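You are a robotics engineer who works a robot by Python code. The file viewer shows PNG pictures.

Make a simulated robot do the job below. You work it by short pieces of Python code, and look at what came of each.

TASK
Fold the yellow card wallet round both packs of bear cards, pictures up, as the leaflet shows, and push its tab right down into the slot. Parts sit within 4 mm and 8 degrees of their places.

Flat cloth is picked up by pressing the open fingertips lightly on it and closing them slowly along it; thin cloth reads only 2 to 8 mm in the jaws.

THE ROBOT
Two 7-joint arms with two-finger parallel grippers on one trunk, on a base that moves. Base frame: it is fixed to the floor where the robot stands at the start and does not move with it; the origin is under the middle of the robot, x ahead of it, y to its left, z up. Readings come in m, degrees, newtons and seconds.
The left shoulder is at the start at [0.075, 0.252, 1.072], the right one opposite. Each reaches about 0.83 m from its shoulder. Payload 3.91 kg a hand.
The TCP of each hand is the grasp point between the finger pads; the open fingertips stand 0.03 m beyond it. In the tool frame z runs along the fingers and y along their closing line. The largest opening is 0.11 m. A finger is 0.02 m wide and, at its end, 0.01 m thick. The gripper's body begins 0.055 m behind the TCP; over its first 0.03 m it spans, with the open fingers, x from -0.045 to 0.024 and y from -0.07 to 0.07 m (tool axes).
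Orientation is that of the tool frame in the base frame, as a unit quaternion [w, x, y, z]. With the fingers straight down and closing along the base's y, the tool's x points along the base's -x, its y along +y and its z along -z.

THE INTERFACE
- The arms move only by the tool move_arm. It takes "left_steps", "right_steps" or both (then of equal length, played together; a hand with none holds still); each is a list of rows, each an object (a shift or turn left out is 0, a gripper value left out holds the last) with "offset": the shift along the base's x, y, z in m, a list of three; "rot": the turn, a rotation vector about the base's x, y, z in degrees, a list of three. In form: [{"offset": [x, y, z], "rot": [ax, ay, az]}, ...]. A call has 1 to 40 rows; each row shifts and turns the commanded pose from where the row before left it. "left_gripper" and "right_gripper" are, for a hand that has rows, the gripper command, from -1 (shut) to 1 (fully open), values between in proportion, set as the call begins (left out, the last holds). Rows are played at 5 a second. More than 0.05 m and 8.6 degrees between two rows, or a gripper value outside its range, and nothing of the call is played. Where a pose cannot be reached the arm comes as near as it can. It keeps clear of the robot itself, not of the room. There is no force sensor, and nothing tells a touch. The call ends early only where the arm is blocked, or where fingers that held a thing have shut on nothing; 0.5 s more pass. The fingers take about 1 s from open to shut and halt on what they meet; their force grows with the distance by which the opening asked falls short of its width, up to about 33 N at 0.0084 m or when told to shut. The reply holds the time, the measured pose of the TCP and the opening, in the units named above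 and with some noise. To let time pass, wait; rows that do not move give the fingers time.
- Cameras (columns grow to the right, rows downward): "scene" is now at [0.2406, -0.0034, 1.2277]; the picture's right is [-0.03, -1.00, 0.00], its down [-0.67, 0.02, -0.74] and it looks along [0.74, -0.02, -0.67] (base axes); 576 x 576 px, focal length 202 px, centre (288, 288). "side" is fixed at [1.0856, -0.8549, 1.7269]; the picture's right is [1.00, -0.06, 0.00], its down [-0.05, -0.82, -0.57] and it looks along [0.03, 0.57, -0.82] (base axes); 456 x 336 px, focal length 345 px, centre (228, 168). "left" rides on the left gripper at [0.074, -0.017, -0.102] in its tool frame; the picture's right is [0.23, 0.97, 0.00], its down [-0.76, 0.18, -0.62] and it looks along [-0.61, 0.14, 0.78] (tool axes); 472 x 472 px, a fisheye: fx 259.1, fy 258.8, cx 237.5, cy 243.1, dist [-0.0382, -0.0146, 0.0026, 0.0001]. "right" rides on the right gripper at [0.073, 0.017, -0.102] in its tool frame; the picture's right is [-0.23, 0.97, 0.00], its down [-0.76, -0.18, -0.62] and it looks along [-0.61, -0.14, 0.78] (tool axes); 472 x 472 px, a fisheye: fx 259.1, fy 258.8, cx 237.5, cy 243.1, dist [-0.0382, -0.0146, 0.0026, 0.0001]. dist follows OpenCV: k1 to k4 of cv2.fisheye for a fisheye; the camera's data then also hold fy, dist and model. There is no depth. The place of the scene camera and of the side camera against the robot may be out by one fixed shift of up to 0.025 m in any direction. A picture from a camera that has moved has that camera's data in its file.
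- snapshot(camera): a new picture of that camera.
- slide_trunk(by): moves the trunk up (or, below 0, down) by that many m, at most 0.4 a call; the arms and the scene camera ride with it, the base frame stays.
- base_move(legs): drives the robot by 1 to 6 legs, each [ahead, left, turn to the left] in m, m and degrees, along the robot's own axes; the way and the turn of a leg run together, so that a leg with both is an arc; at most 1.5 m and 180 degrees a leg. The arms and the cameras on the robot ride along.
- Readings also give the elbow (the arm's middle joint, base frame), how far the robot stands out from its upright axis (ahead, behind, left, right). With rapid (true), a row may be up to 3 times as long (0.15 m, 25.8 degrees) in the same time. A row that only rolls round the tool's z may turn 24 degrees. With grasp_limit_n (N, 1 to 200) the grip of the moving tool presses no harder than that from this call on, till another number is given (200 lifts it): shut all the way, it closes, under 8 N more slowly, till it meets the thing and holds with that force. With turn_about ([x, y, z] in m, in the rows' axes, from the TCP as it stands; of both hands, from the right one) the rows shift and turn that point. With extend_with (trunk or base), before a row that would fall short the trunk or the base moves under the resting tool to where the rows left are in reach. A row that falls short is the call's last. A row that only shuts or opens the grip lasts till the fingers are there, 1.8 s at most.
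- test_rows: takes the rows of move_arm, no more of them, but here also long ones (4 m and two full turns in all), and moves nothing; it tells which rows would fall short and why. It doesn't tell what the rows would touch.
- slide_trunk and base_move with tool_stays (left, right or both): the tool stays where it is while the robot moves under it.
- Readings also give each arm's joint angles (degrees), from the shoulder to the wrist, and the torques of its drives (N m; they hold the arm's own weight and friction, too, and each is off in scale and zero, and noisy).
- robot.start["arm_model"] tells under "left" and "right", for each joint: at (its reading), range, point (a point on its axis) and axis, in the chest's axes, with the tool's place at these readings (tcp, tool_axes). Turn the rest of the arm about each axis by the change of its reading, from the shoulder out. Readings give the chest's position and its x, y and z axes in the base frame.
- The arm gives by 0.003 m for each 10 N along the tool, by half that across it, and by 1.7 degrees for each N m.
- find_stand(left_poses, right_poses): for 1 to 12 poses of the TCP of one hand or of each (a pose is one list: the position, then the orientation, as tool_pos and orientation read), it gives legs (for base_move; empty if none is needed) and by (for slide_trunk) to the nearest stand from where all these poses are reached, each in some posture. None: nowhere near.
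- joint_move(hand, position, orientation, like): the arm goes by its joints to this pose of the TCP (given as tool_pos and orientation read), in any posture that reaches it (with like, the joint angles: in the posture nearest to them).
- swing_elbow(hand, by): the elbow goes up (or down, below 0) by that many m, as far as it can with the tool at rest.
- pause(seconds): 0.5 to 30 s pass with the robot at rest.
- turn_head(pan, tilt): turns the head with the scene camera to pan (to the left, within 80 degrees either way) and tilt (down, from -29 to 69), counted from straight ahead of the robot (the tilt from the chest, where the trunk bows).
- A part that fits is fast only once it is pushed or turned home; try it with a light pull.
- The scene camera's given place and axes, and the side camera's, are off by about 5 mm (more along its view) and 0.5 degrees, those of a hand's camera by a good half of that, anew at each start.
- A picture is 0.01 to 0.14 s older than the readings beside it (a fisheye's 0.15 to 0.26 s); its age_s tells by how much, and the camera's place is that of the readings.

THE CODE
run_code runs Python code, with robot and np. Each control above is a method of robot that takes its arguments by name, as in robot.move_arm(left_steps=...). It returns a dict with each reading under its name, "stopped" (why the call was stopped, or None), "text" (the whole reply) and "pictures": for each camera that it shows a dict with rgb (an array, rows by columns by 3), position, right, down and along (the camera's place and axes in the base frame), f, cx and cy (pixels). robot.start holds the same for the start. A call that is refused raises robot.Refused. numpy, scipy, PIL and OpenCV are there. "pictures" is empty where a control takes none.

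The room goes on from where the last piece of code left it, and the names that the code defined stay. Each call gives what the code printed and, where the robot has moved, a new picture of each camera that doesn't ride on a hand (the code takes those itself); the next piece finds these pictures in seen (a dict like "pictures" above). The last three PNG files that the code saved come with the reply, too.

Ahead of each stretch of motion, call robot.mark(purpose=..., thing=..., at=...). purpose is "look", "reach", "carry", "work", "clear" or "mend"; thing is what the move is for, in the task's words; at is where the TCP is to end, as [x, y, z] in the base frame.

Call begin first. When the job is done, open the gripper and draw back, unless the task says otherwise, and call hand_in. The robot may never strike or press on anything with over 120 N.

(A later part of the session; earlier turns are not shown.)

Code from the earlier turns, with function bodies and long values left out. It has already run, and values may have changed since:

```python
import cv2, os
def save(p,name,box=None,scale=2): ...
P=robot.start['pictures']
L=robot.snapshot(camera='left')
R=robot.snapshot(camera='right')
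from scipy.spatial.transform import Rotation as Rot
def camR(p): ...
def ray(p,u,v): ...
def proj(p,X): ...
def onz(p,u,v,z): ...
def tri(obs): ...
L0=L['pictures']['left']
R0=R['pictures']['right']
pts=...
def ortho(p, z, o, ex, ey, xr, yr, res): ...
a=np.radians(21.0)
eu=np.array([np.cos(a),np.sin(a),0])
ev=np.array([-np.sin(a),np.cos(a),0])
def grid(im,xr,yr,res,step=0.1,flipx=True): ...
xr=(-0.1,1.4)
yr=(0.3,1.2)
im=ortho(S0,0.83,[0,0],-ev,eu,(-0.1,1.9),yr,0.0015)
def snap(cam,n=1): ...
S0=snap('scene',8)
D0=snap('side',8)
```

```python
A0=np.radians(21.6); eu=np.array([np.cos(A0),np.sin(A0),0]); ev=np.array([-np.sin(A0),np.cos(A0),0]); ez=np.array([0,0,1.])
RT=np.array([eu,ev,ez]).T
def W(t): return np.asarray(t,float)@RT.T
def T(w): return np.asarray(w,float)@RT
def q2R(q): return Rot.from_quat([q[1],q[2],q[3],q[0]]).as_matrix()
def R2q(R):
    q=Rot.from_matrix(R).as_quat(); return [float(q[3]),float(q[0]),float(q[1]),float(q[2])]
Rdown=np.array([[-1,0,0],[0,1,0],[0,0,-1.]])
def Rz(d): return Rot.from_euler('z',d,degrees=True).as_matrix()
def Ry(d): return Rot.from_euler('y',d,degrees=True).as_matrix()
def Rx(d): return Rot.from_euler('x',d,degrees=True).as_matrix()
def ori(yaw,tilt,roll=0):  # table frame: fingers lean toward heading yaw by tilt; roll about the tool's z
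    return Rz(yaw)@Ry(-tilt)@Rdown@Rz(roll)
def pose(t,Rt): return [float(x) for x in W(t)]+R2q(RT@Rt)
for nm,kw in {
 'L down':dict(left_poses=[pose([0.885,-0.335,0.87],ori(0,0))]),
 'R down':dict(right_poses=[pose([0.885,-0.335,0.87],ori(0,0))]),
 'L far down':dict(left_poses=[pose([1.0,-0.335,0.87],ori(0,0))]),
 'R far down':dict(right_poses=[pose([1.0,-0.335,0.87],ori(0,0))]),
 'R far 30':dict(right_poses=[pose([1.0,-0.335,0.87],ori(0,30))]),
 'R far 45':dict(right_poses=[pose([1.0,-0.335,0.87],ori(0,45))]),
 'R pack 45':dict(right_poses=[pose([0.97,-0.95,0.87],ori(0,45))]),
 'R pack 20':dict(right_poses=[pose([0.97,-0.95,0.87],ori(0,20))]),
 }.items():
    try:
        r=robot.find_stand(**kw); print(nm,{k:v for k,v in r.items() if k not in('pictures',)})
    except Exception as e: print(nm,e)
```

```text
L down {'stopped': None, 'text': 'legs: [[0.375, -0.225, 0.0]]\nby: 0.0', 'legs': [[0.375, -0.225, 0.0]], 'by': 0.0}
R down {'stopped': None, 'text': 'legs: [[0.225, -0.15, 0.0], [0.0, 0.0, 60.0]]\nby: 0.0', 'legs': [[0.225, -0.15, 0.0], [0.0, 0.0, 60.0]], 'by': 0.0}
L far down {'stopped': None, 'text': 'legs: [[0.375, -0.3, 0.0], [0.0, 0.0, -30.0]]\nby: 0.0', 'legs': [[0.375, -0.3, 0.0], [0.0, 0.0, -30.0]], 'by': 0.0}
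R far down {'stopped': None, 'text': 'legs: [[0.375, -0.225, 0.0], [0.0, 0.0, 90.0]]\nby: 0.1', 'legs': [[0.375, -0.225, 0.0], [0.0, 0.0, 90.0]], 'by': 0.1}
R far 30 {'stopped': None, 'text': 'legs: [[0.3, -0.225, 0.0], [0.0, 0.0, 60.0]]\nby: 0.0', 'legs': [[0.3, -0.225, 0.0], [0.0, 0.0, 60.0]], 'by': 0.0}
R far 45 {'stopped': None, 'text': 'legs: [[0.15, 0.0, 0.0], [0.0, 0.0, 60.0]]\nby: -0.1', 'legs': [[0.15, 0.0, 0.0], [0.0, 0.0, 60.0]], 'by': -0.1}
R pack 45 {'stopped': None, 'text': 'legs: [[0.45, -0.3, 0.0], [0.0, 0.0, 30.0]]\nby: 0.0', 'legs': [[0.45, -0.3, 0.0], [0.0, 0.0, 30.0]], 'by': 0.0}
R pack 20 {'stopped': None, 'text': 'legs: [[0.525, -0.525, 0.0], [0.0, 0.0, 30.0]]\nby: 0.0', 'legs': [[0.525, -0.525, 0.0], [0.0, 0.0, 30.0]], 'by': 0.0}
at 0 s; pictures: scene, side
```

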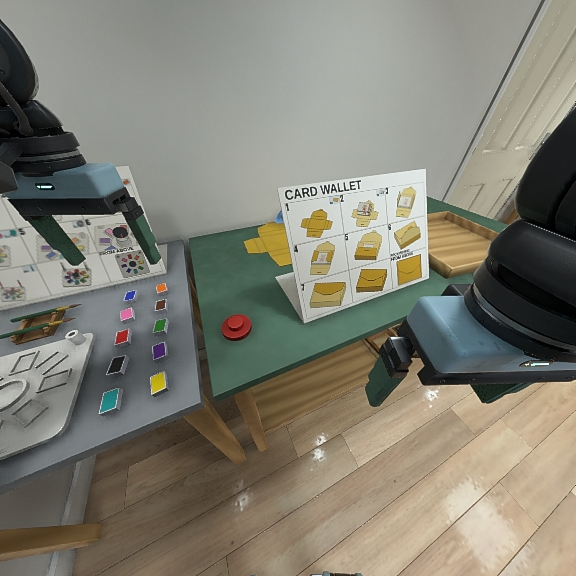

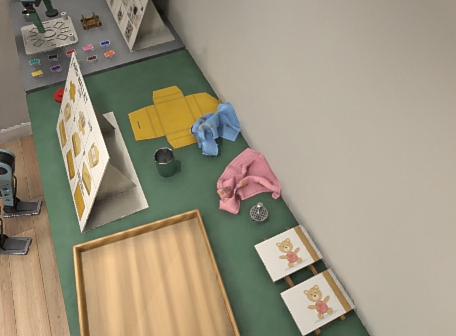

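```python
for nm,o in {'cloth c1':[(S0,274.2,220.4),(D0,191.7,130)],'cloth c2':[(S0,274.2,220.4),(D0,218.9,104.4)],
 'L flap far':[(S0,230+160/12,200+497/12),(D0,115+548/9,70+140/9)],
 'L flap near':[(S0,230+218/12,200+640/12),(D0,115+342/9,70+190/9)],
 'base FL':[(S0,230+362/12,200+447/12),(D0,115+621/9,70+238/9)],
 'base NL':[(S0,230+455/12,200+623/12),(D0,115+352/9,70+314/9)],
 'front L':[(S0,230+595/12,200+797/12),(D0,115+115/9,70+400/9)],
 'lid L':[(S0,230+330/12,200+343/12),(D0,115+815/9,70+198/9)],
 'tab':[(S0,230+460/12,200+262/12),(D0,115+935/9,70+265/9)],
 'leaf base':[(S0,230+540/12,200+925/12),(D0,338/3,336/3)],
 'cup top':[(L0,22/2.2,640/2.2),(D0,115+442/9,70+770/9)],
 }.items():
    X,e=tri(o); print(nm,T(X),e)
AM=robot.start['arm_model']
def fk(hand,q):
    m=AM[hand]; Rr=np.eye(3); t=np.zeros(3); pts=[]; axs=[]
    for i in range(7):
        p=np.array(m['point'][i]); ax=np.array(m['axis'][i]); ax/=np.linalg.norm(ax)
        pts.append(Rr@p+t); axs.append(Rr@ax)
        Ri=Rot.from_rotvec(ax*np.radians(q[i]-m['at'][i])).as_matrix()
        t=t+Rr@(p-Ri@p); Rr=Rr@Ri
    return Rr@np.array(m['tcp'])+t, Rr@np.array(m['tool_axes']).T, np.array(pts), np.array(axs)
st=robot.start
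C=np.array(st['chest axes']).T; c0=np.array(st['chest position'])
for h in['left','right']:
    p,Rr,pts,axs=fk(h,st[h+'_joint angles']); print(C@p+c0, st[h+'_tool_pos']); print(C@Rr); print(pts@C.T+c0)
    p,Rr,pts,axs=fk(h,[0]*7); print('zero',p);print(Rr);print(pts);print(axs)
L0=snap('left',6)
save(L0,'a.png',(0,220,90,350),8)
```

```text
cloth c1 [ 0.9404 -0.3858  0.8482] [0.0533 0.0533]
cloth c2 [ 1.0359 -0.3776  0.8506] [0.001 0.001]
L flap far [ 0.9327 -0.2099  0.8386] [0.0025 0.0025]
L flap near [ 0.8445 -0.2043  0.8387] [0.0037 0.0037]
base FL [ 0.939  -0.2792  0.8393] [0.0034 0.0034]
base NL [ 0.8266 -0.2725  0.8375] [0.0033 0.0033]
front L [ 0.7279 -0.2784  0.8375] [0.0032 0.0032]
lid L [ 1.0189 -0.2919  0.8391] [0.0046 0.0046]
tab [ 1.0465 -0.3522  0.8456] [0.0028 0.0028]
leaf base [ 0.6823 -0.2449  0.8376] [0.0035 0.0035]
cup top [ 0.7825 -0.5469  0.8969] [0.001 0.001]
[0.528  0.2682 1.0535] [0.5264, 0.2668, 1.0519]
[[-1.     -0.0013  0.0006]
 [-0.0013  1.     -0.0006]
 [-0.0006 -0.0006 -1.    ]]
[[0.0767 0.183  1.072 ]
 [0.0767 0.253  1.072 ]
 [0.1478 0.3228 1.0794]
 [0.3318 0.4654 1.1095]
 [0.4098 0.4158 1.1545]
 [0.5279 0.2683 1.2435]
 [0.5279 0.2682 1.1885]]
zero [ 0.02    0.2521 -0.8299]
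[[-1.     -0.0002  0.    ]
 [-0.0001  1.     -0.    ]
 [-0.     -0.     -1.    ]]
[[ 0.02    0.182   0.    ]
 [ 0.02    0.252   0.    ]
 [ 0.02    0.2521 -0.0998]
 [ 0.05    0.2521 -0.3327]
 [ 0.02    0.2521 -0.431 ]
 [ 0.02    0.2521 -0.6399]
 [ 0.02    0.2521 -0.6949]]
[[ 0.     -1.      0.    ]
 [ 1.      0.      0.    ]
 [ 0.0001 -0.      1.    ]
 [ 0.     -1.      0.    ]
 [ 0.      0.      1.    ]
 [ 0.0001 -1.     -0.    ]
 [-0.      0.      1.    ]]
[ 0.3343 -0.1505  1.0039] [0.3331, -0.1525, 1.0026]
[[-0.9999  0.0005  0.0018]
 [ 0.0005  1.      0.0014]
 [-0.0018  0.0013 -0.9999]]
[[ 0.0767 -0.181   1.072 ]
 [ 0.0767 -0.251   1.072 ]
 [ 0.1574 -0.3091  1.0621]
 [ 0.3617 -0.4246  1.0543]
 [ 0.3723 -0.3357  1.1047]
 [ 0.3339 -0.1508  1.1939]
 [ 0.334  -0.1507  1.139 ]]
zero [ 0.0199 -0.2518 -0.8299]
[[-0.9999 -0.0001  0.    ]
 [-0.0001  1.      0.0001]
 [-0.     -0.     -0.9999]]
[[ 0.02   -0.182   0.    ]
 [ 0.02   -0.252   0.    ]
 [ 0.02   -0.2519 -0.0999]
 [ 0.05   -0.252  -0.3328]
 [ 0.02   -0.2519 -0.431 ]
 [ 0.0199 -0.2519 -0.6399]
 [ 0.0199 -0.2519 -0.6948]]
[[ 0.     -1.      0.    ]
 [-1.      0.      0.0001]
 [-0.      0.     -1.    ]
 [-0.0001 -1.     -0.0001]
 [-0.      0.0001 -1.    ]
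 [ 0.     -1.     -0.0001]
 [ 0.      0.0001 -1.    ]]
at 0 s; pictures: a.png
```

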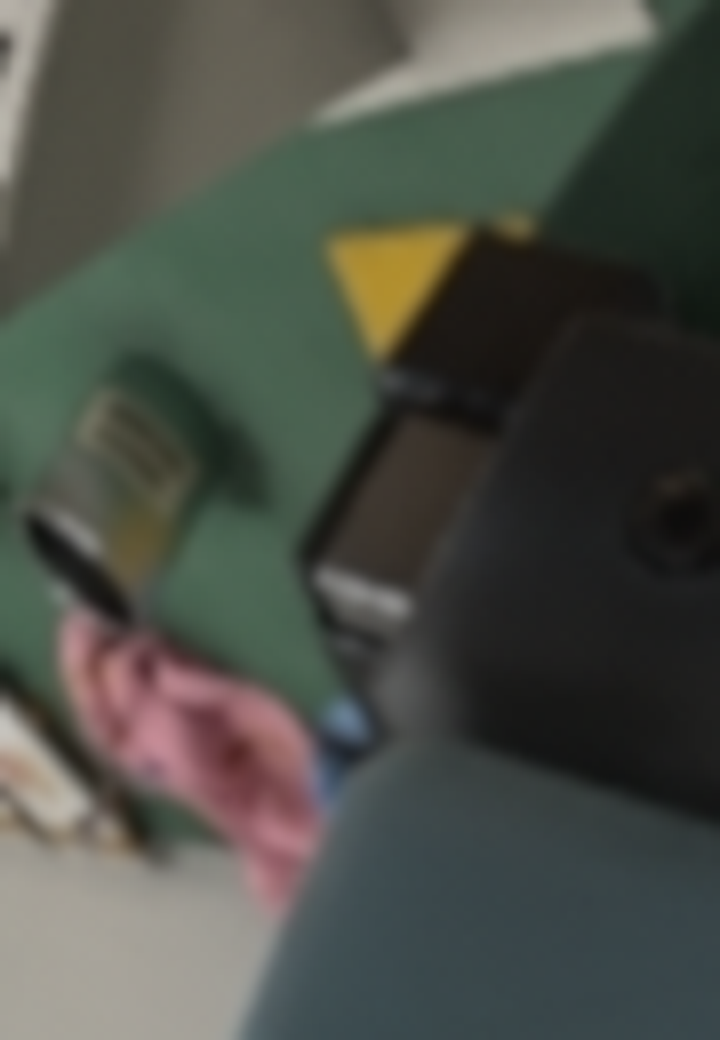

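```python
def show(r,hands=('left','right')):
    global st
    st=r
    print('stopped:',r['stopped'],'clock',r['clock'])
    for h in hands:
        Rt=RT.T@q2R(r[h+'_orientation'])
        print(h,'T',T(r[h+'_tool_pos']),'z',Rt[:,2].round(3),'y',Rt[:,1].round(3),'w',r[h+'_gripper_width'],'elb',T(r[h+'_elbow']).round(3))
        print('   q',r[h+'_joint angles'],'tau',r[h+'_joint torques'])
def showb(r):
    b=r['robot x, y, heading']; print('base T',T([b[0],b[1],0]),'hd',b[2]-21.6,'chest',T(r['chest position']),r['chest axes'],r['trunk travel left (down, up)'],r['stands out'],r['head pan, tilt'])
robot.mark(purpose='reach',thing='yellow card wallet',at=[float(x) for x in W([0.87,-0.3,0.95])])
r=robot.slide_trunk(by=0.17); show(r); showb(r)
```

```text
stopped: None clock 2.6
left T [0.589  0.0542 1.2209] z [-0.004  0.001 -1.   ] y [0.368 0.93  0.   ] w 0.1104 elb [0.432 0.291 1.289]
   q [105.3, 36.6, -71.0, 76.3, -90.5, 113.2, -139.5] tau [17.4, -0.01, 10.13, 1.71, 0.14, 0.15, 0.06]
right T [ 0.2555 -0.2638  1.1719] z [-0.003  0.003 -1.   ] y [0.366 0.931 0.002] w 0.1099 elb [ 0.118 -0.507  1.226]
   q [91.3, 35.9, -59.1, 123.8, -80.5, 115.2, -91.8] tau [21.68, 0.07, 6.99, 0.38, 0.11, -0.19, -0.09]
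base T [-0.0008  0.0002  0.    ] hd -21.8 chest [-0.0066  0.0031  1.2561] [[0.9864, 0.0, -0.1641], [0.0, 1.0, -0.0001], [0.1641, 0.0001, 0.9864]] [-0.505, 0.009] [0.581, 0.28, 0.505, 0.502] [-1.9, 42.3]
at 3 s; pictures: scene, side
```

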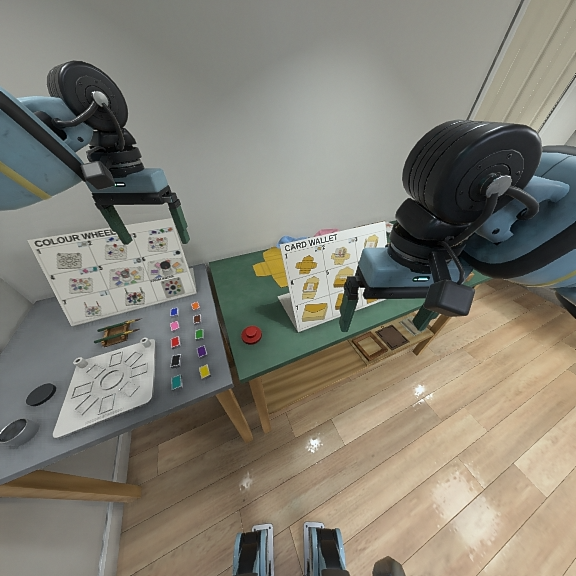

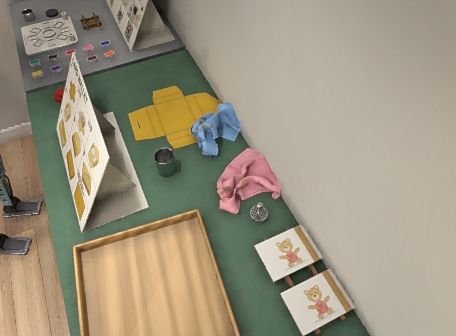

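```python
S1=seen['scene']
def leg_to(u,v,hd,frm=None):
    b=st['robot x, y, heading'] if frm is None else frm
    tgt=W([u,v,0])[:2]; th=np.radians(hd+21.6-b[2]); h=np.radians(b[2])
    d=np.array([[np.cos(h),np.sin(h)],[-np.sin(h),np.cos(h)]])@(tgt-np.array(b[:2]))
    if abs(th)>1e-4:
        V=np.array([[np.sin(th)/th,-(1-np.cos(th))/th],[(1-np.cos(th))/th,np.sin(th)/th]]); d=np.linalg.solve(V,d)
    return [float(d[0]),float(d[1]),float(np.degrees(th))]
lg=leg_to(0.27,-0.40,0); print(lg)
r=robot.base_move(legs=[lg]); show(r); showb(r); print(r['text'][:300])
L1=snap('left',4);R1=snap('right',4);S2=snap('scene',4)
save(L1,'a.png',None,2.2);save(R1,'b.png',None,2.2);save(S2,'c.png',None,2)
```

```text
[0.3436407567096556, -0.34384830733873545, 21.8]
stopped: None clock 6.3
left T [ 0.7996 -0.1317  1.2222] z [ 0.     0.002 -1.   ] y [-0.003  1.     0.002] w 0.1104 elb [0.565 0.026 1.292]
   q [105.4, 36.6, -70.9, 76.4, -90.5, 113.2, -139.5] tau [17.11, -0.61, 10.1, 1.67, 0.04, -0.07, 0.1]
right T [ 0.6079 -0.5488  1.1739] z [ 0.002 -0.    -1.   ] y [-0.005  1.    -0.   ] w 0.1099 elb [ 0.569 -0.825  1.229]
   q [91.3, 35.9, -59.1, 123.9, -80.5, 115.2, -91.7] tau [21.48, -0.2, 6.03, 0.05, -0.03, -0.24, -0.03]
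base T [ 0.2725 -0.3984  0.    ] hd 0.3999999999999986 chest [ 0.2642 -0.3997  1.2549] [[0.9167, 0.3649, -0.1625], [-0.3699, 0.9291, -0.0005], [0.1508, 0.0606, 0.9867]] [-0.505, 0.009] [0.579, 0.28, 0.505, 0.501] [-1.9, 42.2]
clock: 6.3
left_tool_pos: [0.7919, 0.1719, 1.2222]
left_orientation: [0.0, -0.189, 0.982, 0.001]
left_gripper_width: 0.1104
left_joint angles: [105.4, 36.6, -70.9, 76.4, -90.5, 113.2, -139.5]
left_joint torques: [17.11, -0.61, 10.1, 1.67, 0.04, -0.07, 0.1]
left_elbow: [0.516, 0.232, 1.2915]
right_to
at 6 s; pictures: scene, side, a.png, b.png, c.png
```

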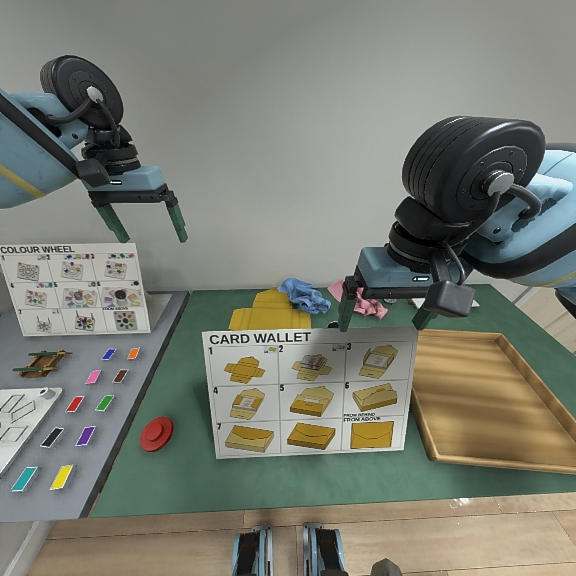

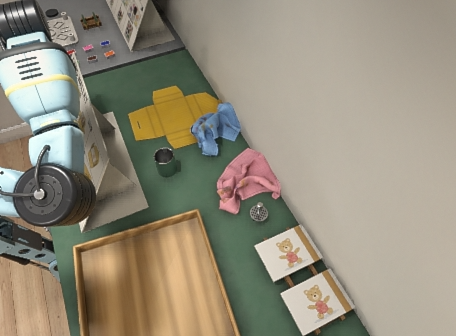

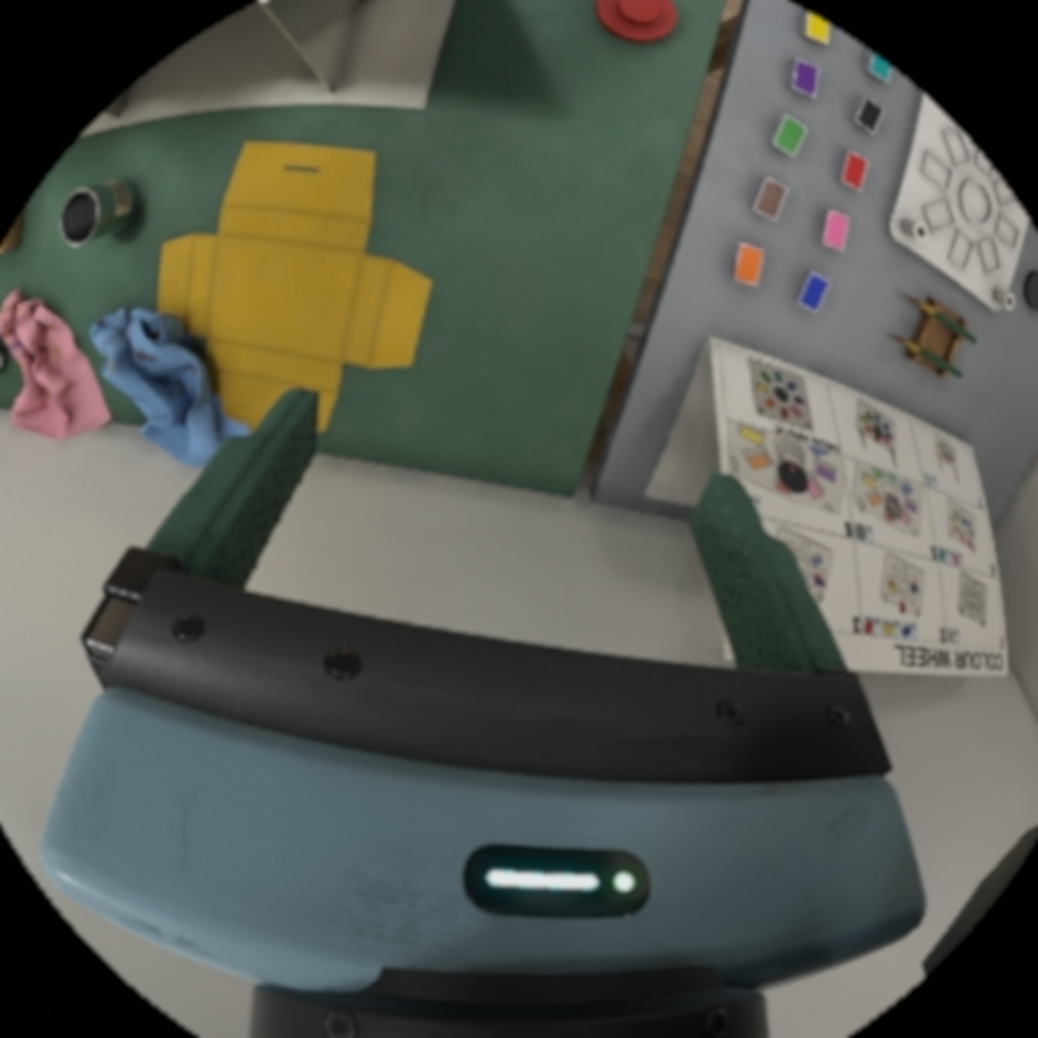

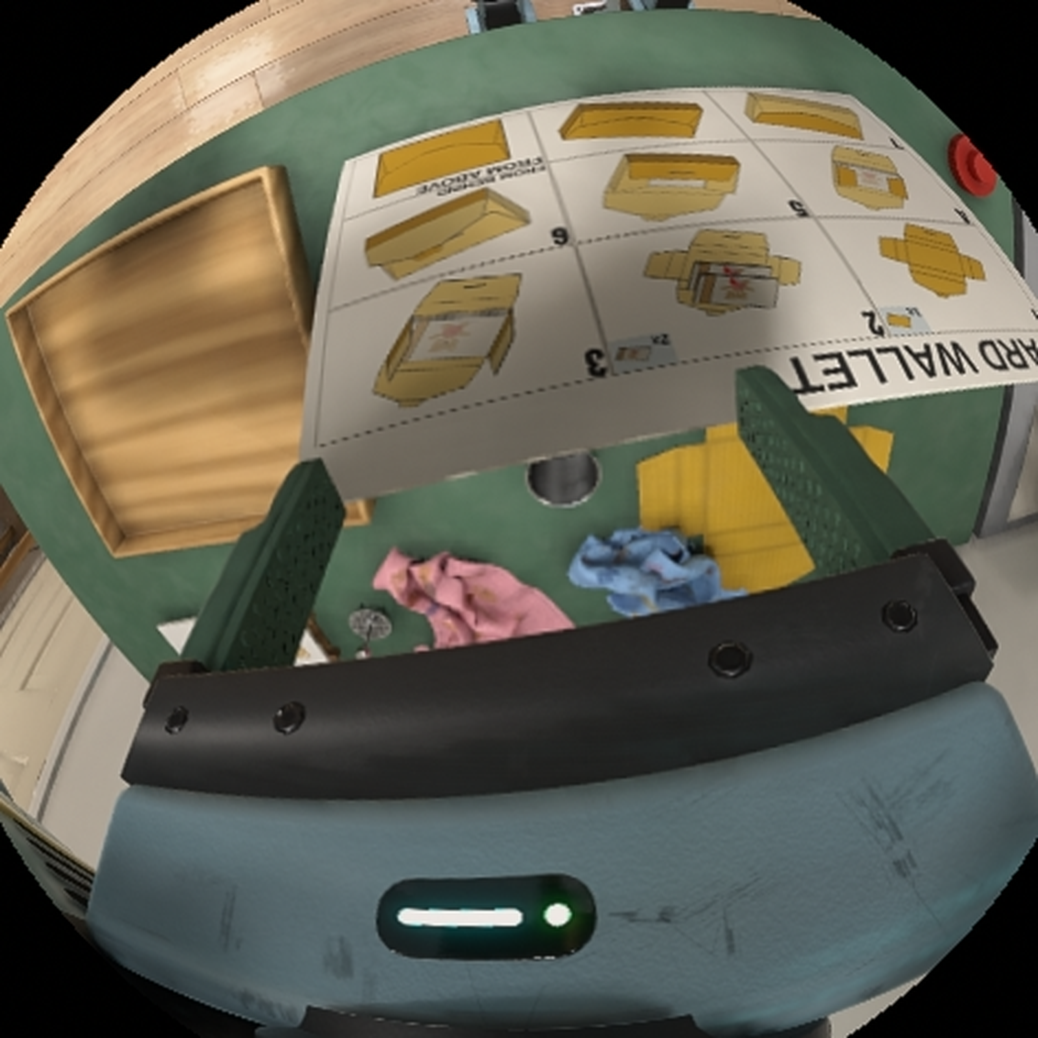

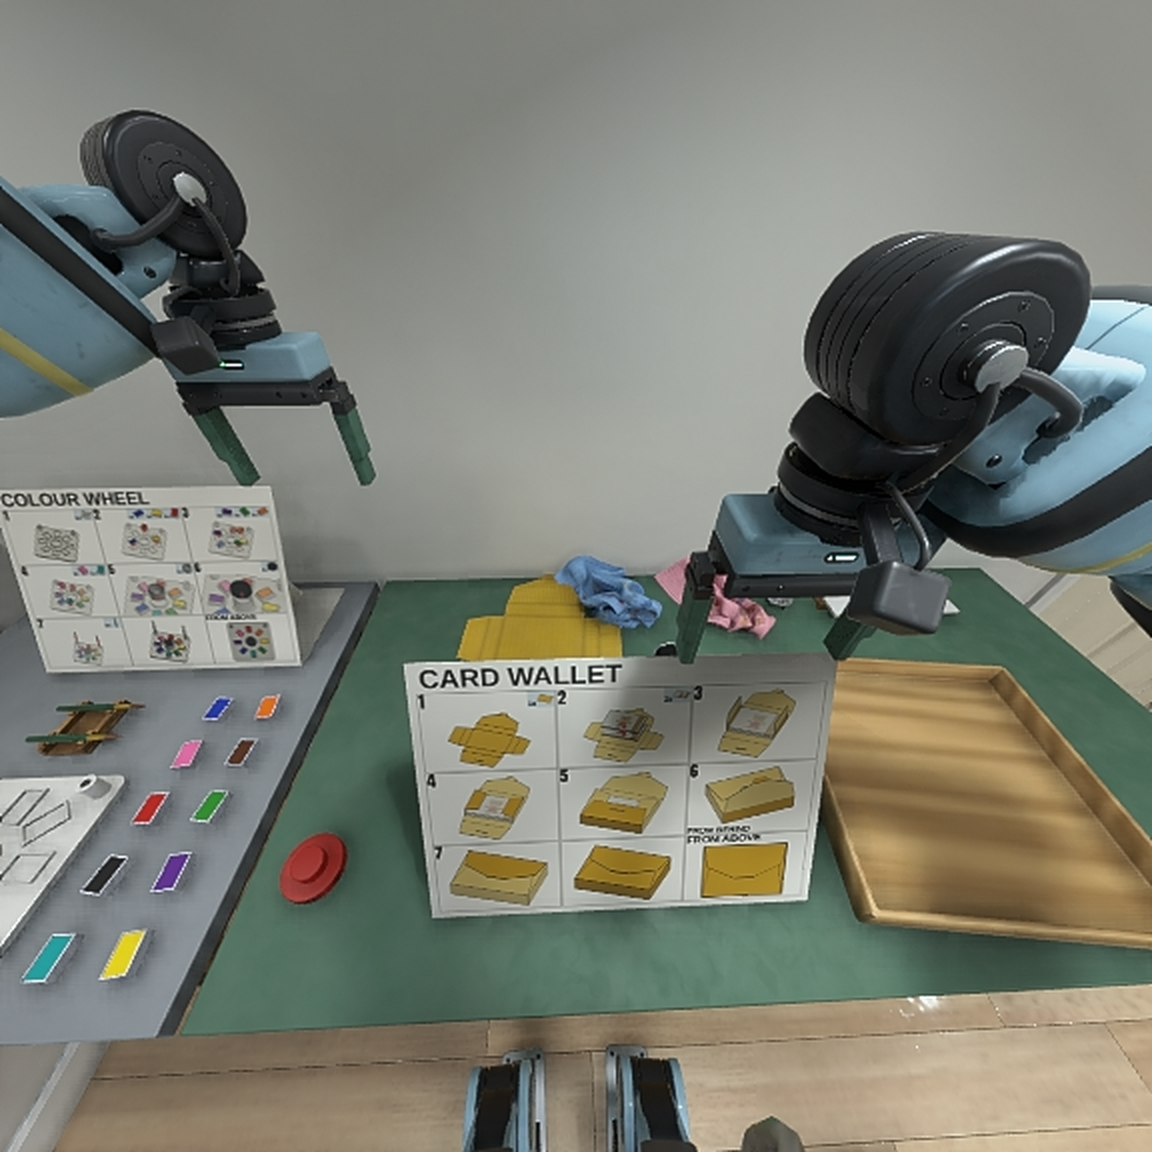

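```python
R1=snap('right',10); L1=snap('left',10)
def planeview(p,o,ex,ey,w,h,res):
    xs=np.arange(0,w,res);ys=np.arange(0,h,res)
    X=np.array(o)[None,None]+xs[None,:,None]*np.array(ex)+ys[:,None,None]*np.array(ey)
    uv=proj(p,X).astype(np.float32)
    return cv2.remap(np.ascontiguousarray(p['rgb']).astype(np.uint8),uv[...,0]-0.5,uv[...,1]-0.5,cv2.INTER_LANCZOS4)
dn=np.array([0.497-0.642,0,0.83-1.104]); dn/=np.linalg.norm(dn)
im=planeview(R1,W([0.642,-0.23,1.104]),-ev,W(dn),0.46,0.33,0.0003)
im=(255*(im/255.)**0.75).astype(np.uint8)
save(im,'a.png',None,1)
def vcam(p,tgt,fov=40,n=800,up=None):
    # virtual pinhole view toward a table-frame point
    o=np.array(p['position']); al=W(tgt)-o; al/=np.linalg.norm(al)
    upv=ez if up is None else W(up)
    rt=np.cross(al,upv); rt/=np.linalg.norm(rt); dn=np.cross(al,rt); f=n/2/np.tan(np.radians(fov/2))
    g=(np.arange(n)+0.5-n/2)/f
    X=o+al+g[None,:,None]*rt+g[:,None,None]*dn
    uv=proj(p,X).astype(np.float32)
    im=cv2.remap(np.ascontiguousarray(p['rgb']).astype(np.uint8),uv[...,0]-0.5,uv[...,1]-0.5,cv2.INTER_LANCZOS4)
    return dict(rgb=im,position=o,right=rt,down=dn,along=al,f=f,cx=n/2,cy=n/2)
v1=vcam(L1,[0.97,-0.45,0.85],30,700);v2=vcam(R1,[0.97,-0.45,0.85],27,700);v3=vcam(S2,[0.97,-0.45,0.85],22,700);v4=vcam(D0,[0.97,-0.45,0.85],16,700)
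save(np.vstack([np.hstack([v1['rgb'],v2['rgb']]),np.hstack([v3['rgb'],v4['rgb']])]),'b.png',None,1)
```

```text
at 6 s; pictures: a.png, b.png
```

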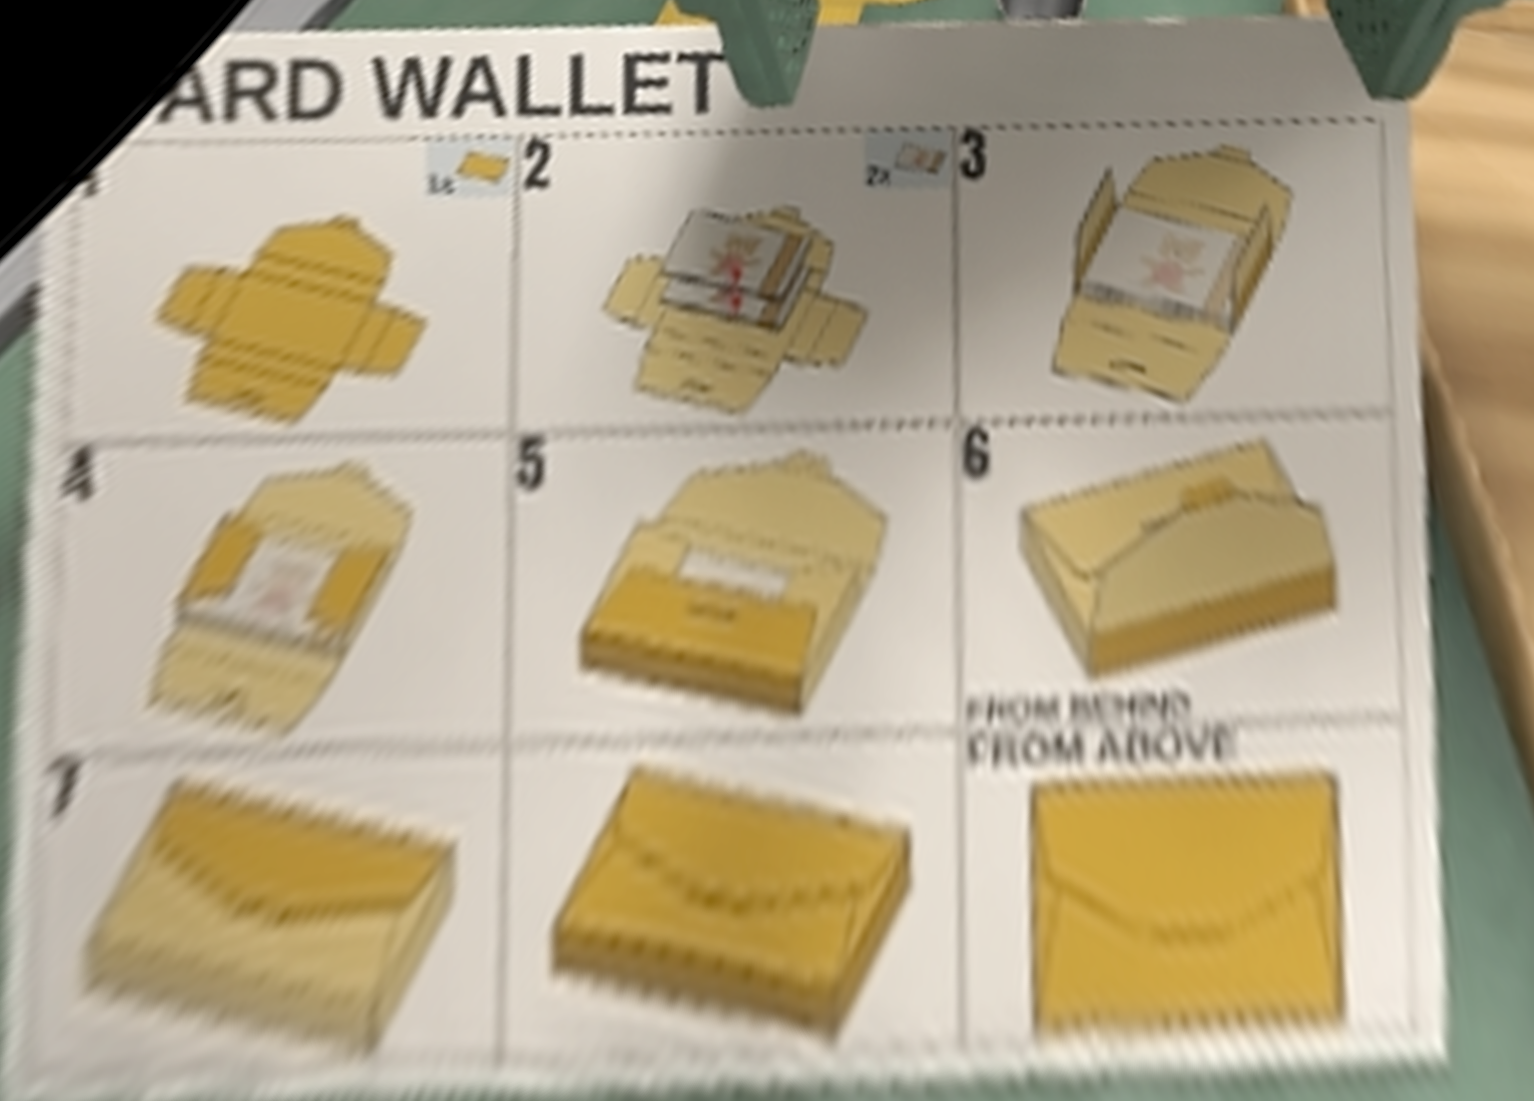

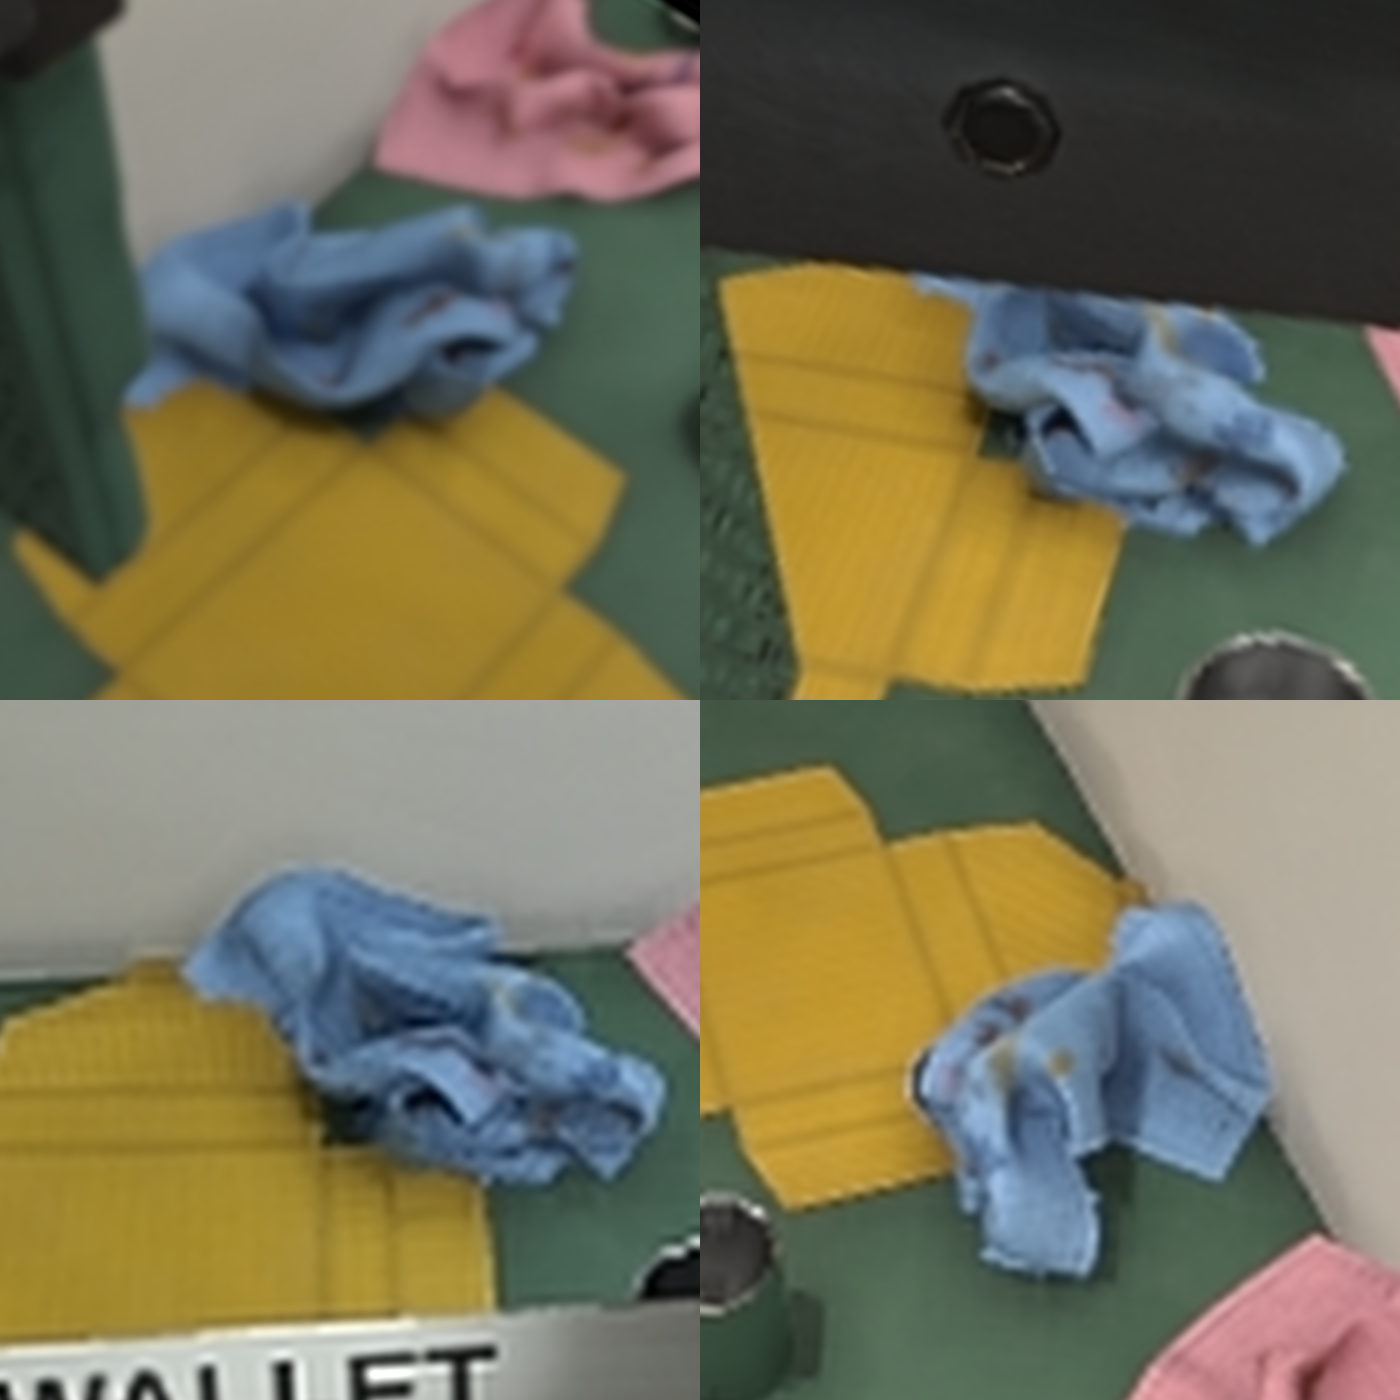

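```python
def top(p,z,c,half=0.2,res=0.0004,step=0.05,name=None,gam=1.0):
    xr=(-c[1]-half,-c[1]+half); yr=(c[0]-half,c[0]+half)
    im=ortho(p,z,[0,0],-ev,eu,xr,yr,res)
    if gam!=1: im=(255*(im/255.)**gam).astype(np.uint8)
    if step: im=grid(im,xr,yr,res,step)
    if name: save(im,name,None,1)
    return im
for nm,o in {'base NR':[(v1,567,590),(v2,888-700,678),(v4,733-700,1106-700)],
 'R flap near':[(v1,627,473),(v2,1087-700,685),(v4,787-700,1210-700)],
 'base FR':[(v1,367,444),(v2,976-700,456),(v3,321,1146-700)],
 'lid L':[(v1,12,531),(v2,719-700,278),(v4,1038-700,822-700)],
 'base NR h':[(v1,567,590),(v2,888-700,678)],
 'R flap near h':[(v1,627,473),(v2,1087-700,685)],
 'base FR h':[(v1,367,444),(v2,976-700,456)],
 'leaf base':[(L0,179/2.2,492/2.2),(L1,426/2.2,108/2.2)],
 'front R':[(L0,90/2.2,549/2.2),(L1,244/2.2,141/2.2)],
 }.items():
    X,e=tri(o); print(nm,T(X),e)
top(L1,0.825,[0.82,-0.25],0.3,0.0005,name='a.png',gam=0.8);
```

```text
base NR [ 0.8215 -0.4174  0.8282] [0.0046 0.0064 0.0035]
R flap near [ 0.8309 -0.4869  0.8277] [0.0065 0.0063 0.0042]
base FR [ 0.9399 -0.4295  0.8183] [0.0038 0.0072 0.0051]
lid L [ 1.0229 -0.2844  0.8316] [0.0075 0.0103 0.0041]
base NR h [ 0.8234 -0.4197  0.8213] [0.0046 0.0046]
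R flap near h [ 0.8363 -0.4913  0.8168] [0.0042 0.0042]
base FR h [ 0.9389 -0.4267  0.8187] [0.005 0.005]
leaf base [ 0.6911 -0.2402  0.8235] [0.0029 0.0029]
front R [ 0.732  -0.4067  0.8195] [0.0011 0.0011]
at 6 s; pictures: a.png
```

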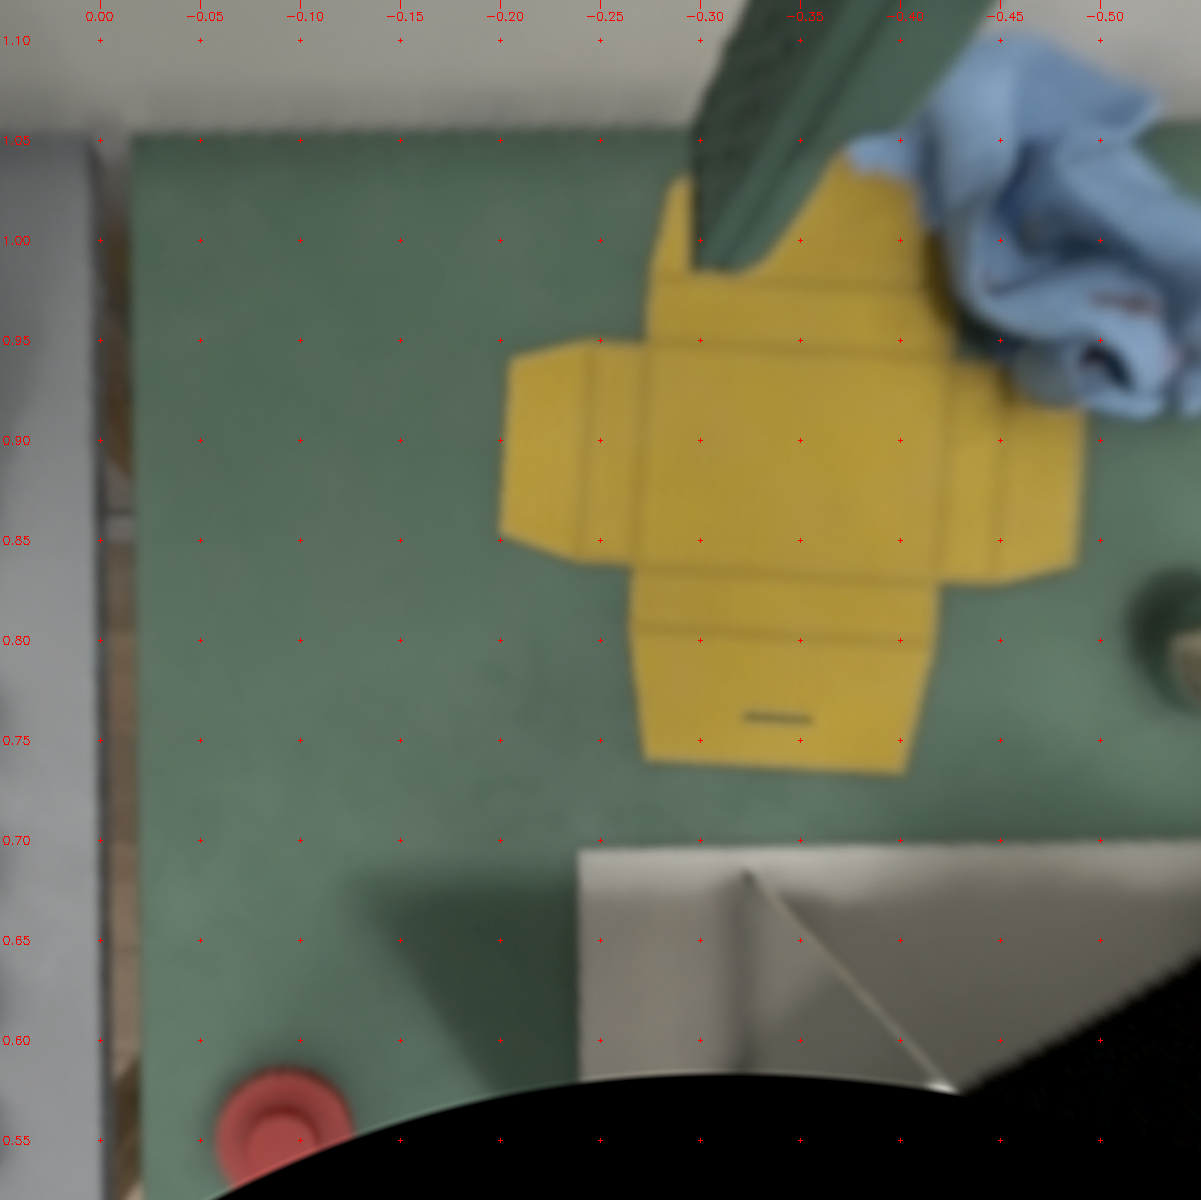

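```python
from scipy.spatial.transform import Slerp
from scipy.ndimage import gaussian_filter1d
cmd={}
def meas(h,r=None):
    r=st if r is None else r
    return T(r[h+'_tool_pos']), RT.T@q2R(r[h+'_orientation'])
def sync(hs=('left','right')):
    for h in hs: cmd[h]=meas(h)
sync()
def dense(start,wps,vmax,wmax,smooth):
    ps=[start[0]]+[np.array(w[0],float) for w in wps]; Rs=[start[1]]+[w[1] for w in wps]
    s=[0.]
    for i in range(1,len(ps)):
        ang=np.degrees(Rot.from_matrix(Rs[i]@Rs[i-1].T).magnitude())
        s.append(s[-1]+max(np.linalg.norm(ps[i]-ps[i-1])/vmax,ang/wmax,1e-6))
    return np.array(s),np.array(ps),Slerp(s,Rot.from_matrix(Rs))
def prof(n):
    if n<=2: return np.arange(1,n+1)/n
    w=np.minimum(1,np.minimum(np.arange(n)+1,n-np.arange(n))/2.5)
    return np.cumsum(w)/w.sum()
def nrows(S):
    n=1
    while np.diff(np.r_[0,prof(n)]).max()*S>1: n+=1
    return n
def samples(h,wps,vmax=0.035,wmax=7.5,n=None):
    s,ps,sl=dense(cmd[h],wps,vmax,wmax,0)
    if n is None: n=nrows(s[-1])
    ts=np.minimum(prof(n)*s[-1],s[-1])
    return [(np.array([np.interp(t,s,ps[:,k]) for k in range(3)]),sl(t).as_matrix()) for t in ts]
def torows(h,sm):
    p0,R0_=cmd[h]; rows=[]
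    for p,Rr in sm:
        rows.append({'offset':[float(x) for x in W(p-p0)],'rot':[float(x) for x in W(np.degrees(Rot.from_matrix(Rr@R0_.T).as_rotvec()))]}); p0,R0_=p,Rr
    return rows
LOG=[]
def play(sms,lg=None,rg=None,quiet=False,**kw):
    global st
    a=dict(kw)
    for h,sm in sms.items(): a[h+'_steps']=torows(h,sm)
    if lg is not None: a['left_gripper']=float(lg)
    if rg is not None: a['right_gripper']=float(rg)
    r=robot.move_arm(**a); st=r
    for h,sm in sms.items(): cmd[h]=sm[-1]
    LOG.append({k:v for k,v in r.items() if k!='pictures'})
    if not quiet: show(r,tuple(sms))
    for h in sms:
        p,Rr=meas(h); e=p-cmd[h][0]
        if not quiet or r['stopped']: print('   err',h,(e*1000).round(1),np.degrees(Rot.from_matrix(Rr@cmd[h][1].T).as_rotvec()).round(2))
    if r['stopped']: print(r['text'][:400])
    return r
def go(left=None,right=None,v=0.035,w=7.5,n=None,test=False,**kw):
    d={h:x for h,x in(('left',left),('right',right)) if x is not None}
    if n is None: n=max(len(samples(h,x,v,w)) for h,x in d.items())
    sms={h:samples(h,x,v,w,n) for h,x in d.items()}
    if test:
        r=robot.test_rows(**{h+'_steps':torows(h,sm) for h,sm in sms.items()}); print(n,r['text']); return r
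    return play(sms,**kw)
def tip(p,Rr): return (np.array(p,float)-0.03*Rr[:,2],Rr)
def gw(w): return max(-1,min(1,w/0.055-1))
def mark(purpose,thing,p): robot.mark(purpose=purpose,thing=thing,at=[float(x) for x in W(p)])
Rd=ori(-45,30)
r=go(left=[tip([0.87,-0.22,0.97],Rd)],test=True); print({k:v for k,v in r.items() if k!='pictures'})
r=go(left=[tip([0.87,-0.22,0.97],Rd),tip([0.895,-0.25,0.83],Rd),tip([1.1,-0.25,0.83],Rd)],test=True)
```

```text
9 left hand would fall short: row 8, 9 (row 8: joint 7 at its end (1 is at the shoulder); short by 0.023 m and 5.0 degrees; another posture of the arm reaches the last pose; with extend_with the robot looks for a place from which the rows are in reach)
{'stopped': None, 'text': 'left hand would fall short: row 8, 9 (row 8: joint 7 at its end (1 is at the shoulder); short by 0.023 m and 5.0 degrees; another posture of the arm reaches the last pose; with extend_with the robot looks for a place from which the rows are in reach)', 'left hand would fall short': 'row 8, 9 (row 8: joint 7 at its end (1 is at the shoulder); short by 0.023 m and 5.0 degrees; another posture of the arm reaches the last pose; with extend_with the robot looks for a place from which the rows are in reach)'}
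19 left hand would fall short: row 8, 9, 11, 12, 13, 14, 15, 16, 17, 18, 19 (row 8: joint 7 at its end (1 is at the shoulder); short by 0.032 m and 7.0 degrees; no clear posture reaches the last pose from here; it does with the base 0.1 m ahead and 0.0 to the left and the trunk moved by -0.15; with extend_with the robot looks for a place from which the rows are in reach)
at 6 s; pictures: scene, side
```

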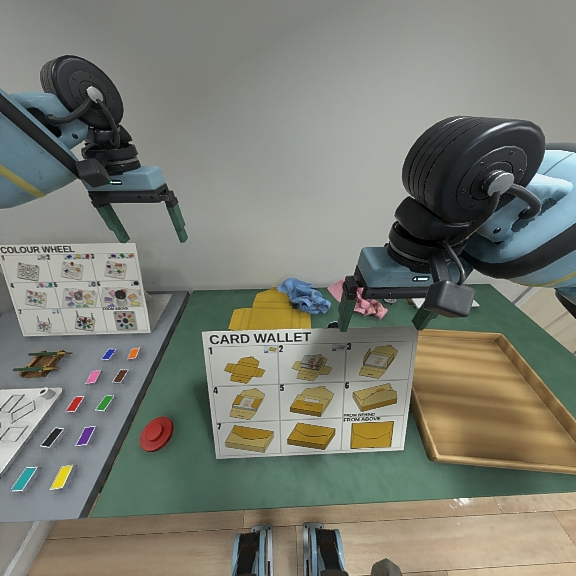

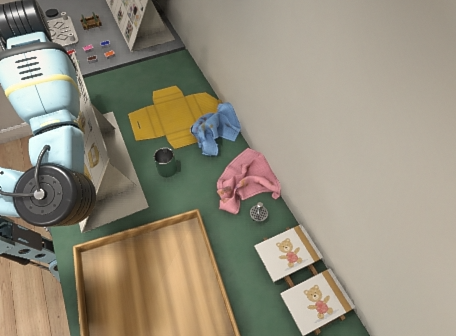

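```python
def ori(yaw,tilt,roll=0): return Rz(yaw)@Ry(-tilt)@Rdown@Rz(roll+180)
def armpts(h,r=None):
    r=st if r is None else r
    C=np.array(r['chest axes']).T; c0=np.array(r['chest position'])
    p,Rr,pts,axs=fk(h,r[h+'_joint angles']); return T(pts@C.T+c0),T(C@p+c0)
LA=np.array([0.50,-0.243,0.825]); LB=np.array([0.648,-0.243,1.10])
def dleaf(P):
    P=np.atleast_2d(P); e=LB-LA; Ln=np.linalg.norm(e); e=e/Ln
    a=np.clip((P-LA)@e,0,Ln); Q=LA+a[:,None]*e; Q[:,1]=np.clip(P[:,1],-0.668,-0.243)
    return np.linalg.norm(P-Q,axis=1)
def clear(h):
    pts,tcp=armpts(h); t=np.linspace(0,1,30)[:,None]
    segs=[(pts[1],pts[3]),(pts[3],pts[4]),(pts[4],pts[5]),(pts[5],tcp)]
    S,E,Wr=pts[1],pts[3],pts[5]; n=(Wr-S)/np.linalg.norm(Wr-S); o=np.cross(ez,n)*(1 if h=='left' else -1); o/=np.linalg.norm(o); up=ez-n*n[2]; up/=np.linalg.norm(up)
    print(h,'leaflet dist',[round(float(dleaf(a+t*(b-a)).min()),3) for a,b in segs],'swivel',round(np.degrees(np.arctan2((E-S)@up,(E-S)@o)),1),'ext',round(np.linalg.norm(Wr-S),3))
clear('left')
Rd=ori(-45,30)
wp=[tip([0.86,-0.215,0.97],Rd)]
r=go(left=wp+[tip([0.895,-0.25,0.82],Rd),tip([0.87,-0.1,0.82],Rd)],test=True)
if 'short' not in r['text']:
    mark('reach','yellow card wallet',tip([0.895,-0.25,0.825],Rd)[0])
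    go(left=wp,w=8.4,lg=gw(0.06)); clear('left')
    L2=snap('left',6); save(L2,'a.png',None,2.2); top(L2,0.823,[0.88,-0.3],0.22,0.0004,name='b.png',gam=0.8)
```

```text
left leaflet dist [0.329, 0.329, 0.326, 0.224] swivel -15.8 ext 0.54
29 every row is in reach
stopped: None clock 10.2
left T [ 0.8517 -0.2048  0.9971] z [ 0.353 -0.35  -0.868] y [-0.705 -0.709 -0.002] w 0.0603 elb [0.544 0.051 1.19 ]
   q [85.0, 42.0, -84.0, 86.3, -99.9, 55.9, -1.1] tau [16.67, 0.68, 11.6, 2.16, -0.09, -0.7, 0.09]
   err left [ 2.3 -0.4  1.1] [0.21 0.06 0.13]
left leaflet dist [0.315, 0.261, 0.182, 0.178] swivel -4.3 ext 0.508
at 10 s; pictures: scene, side, a.png, b.png
```

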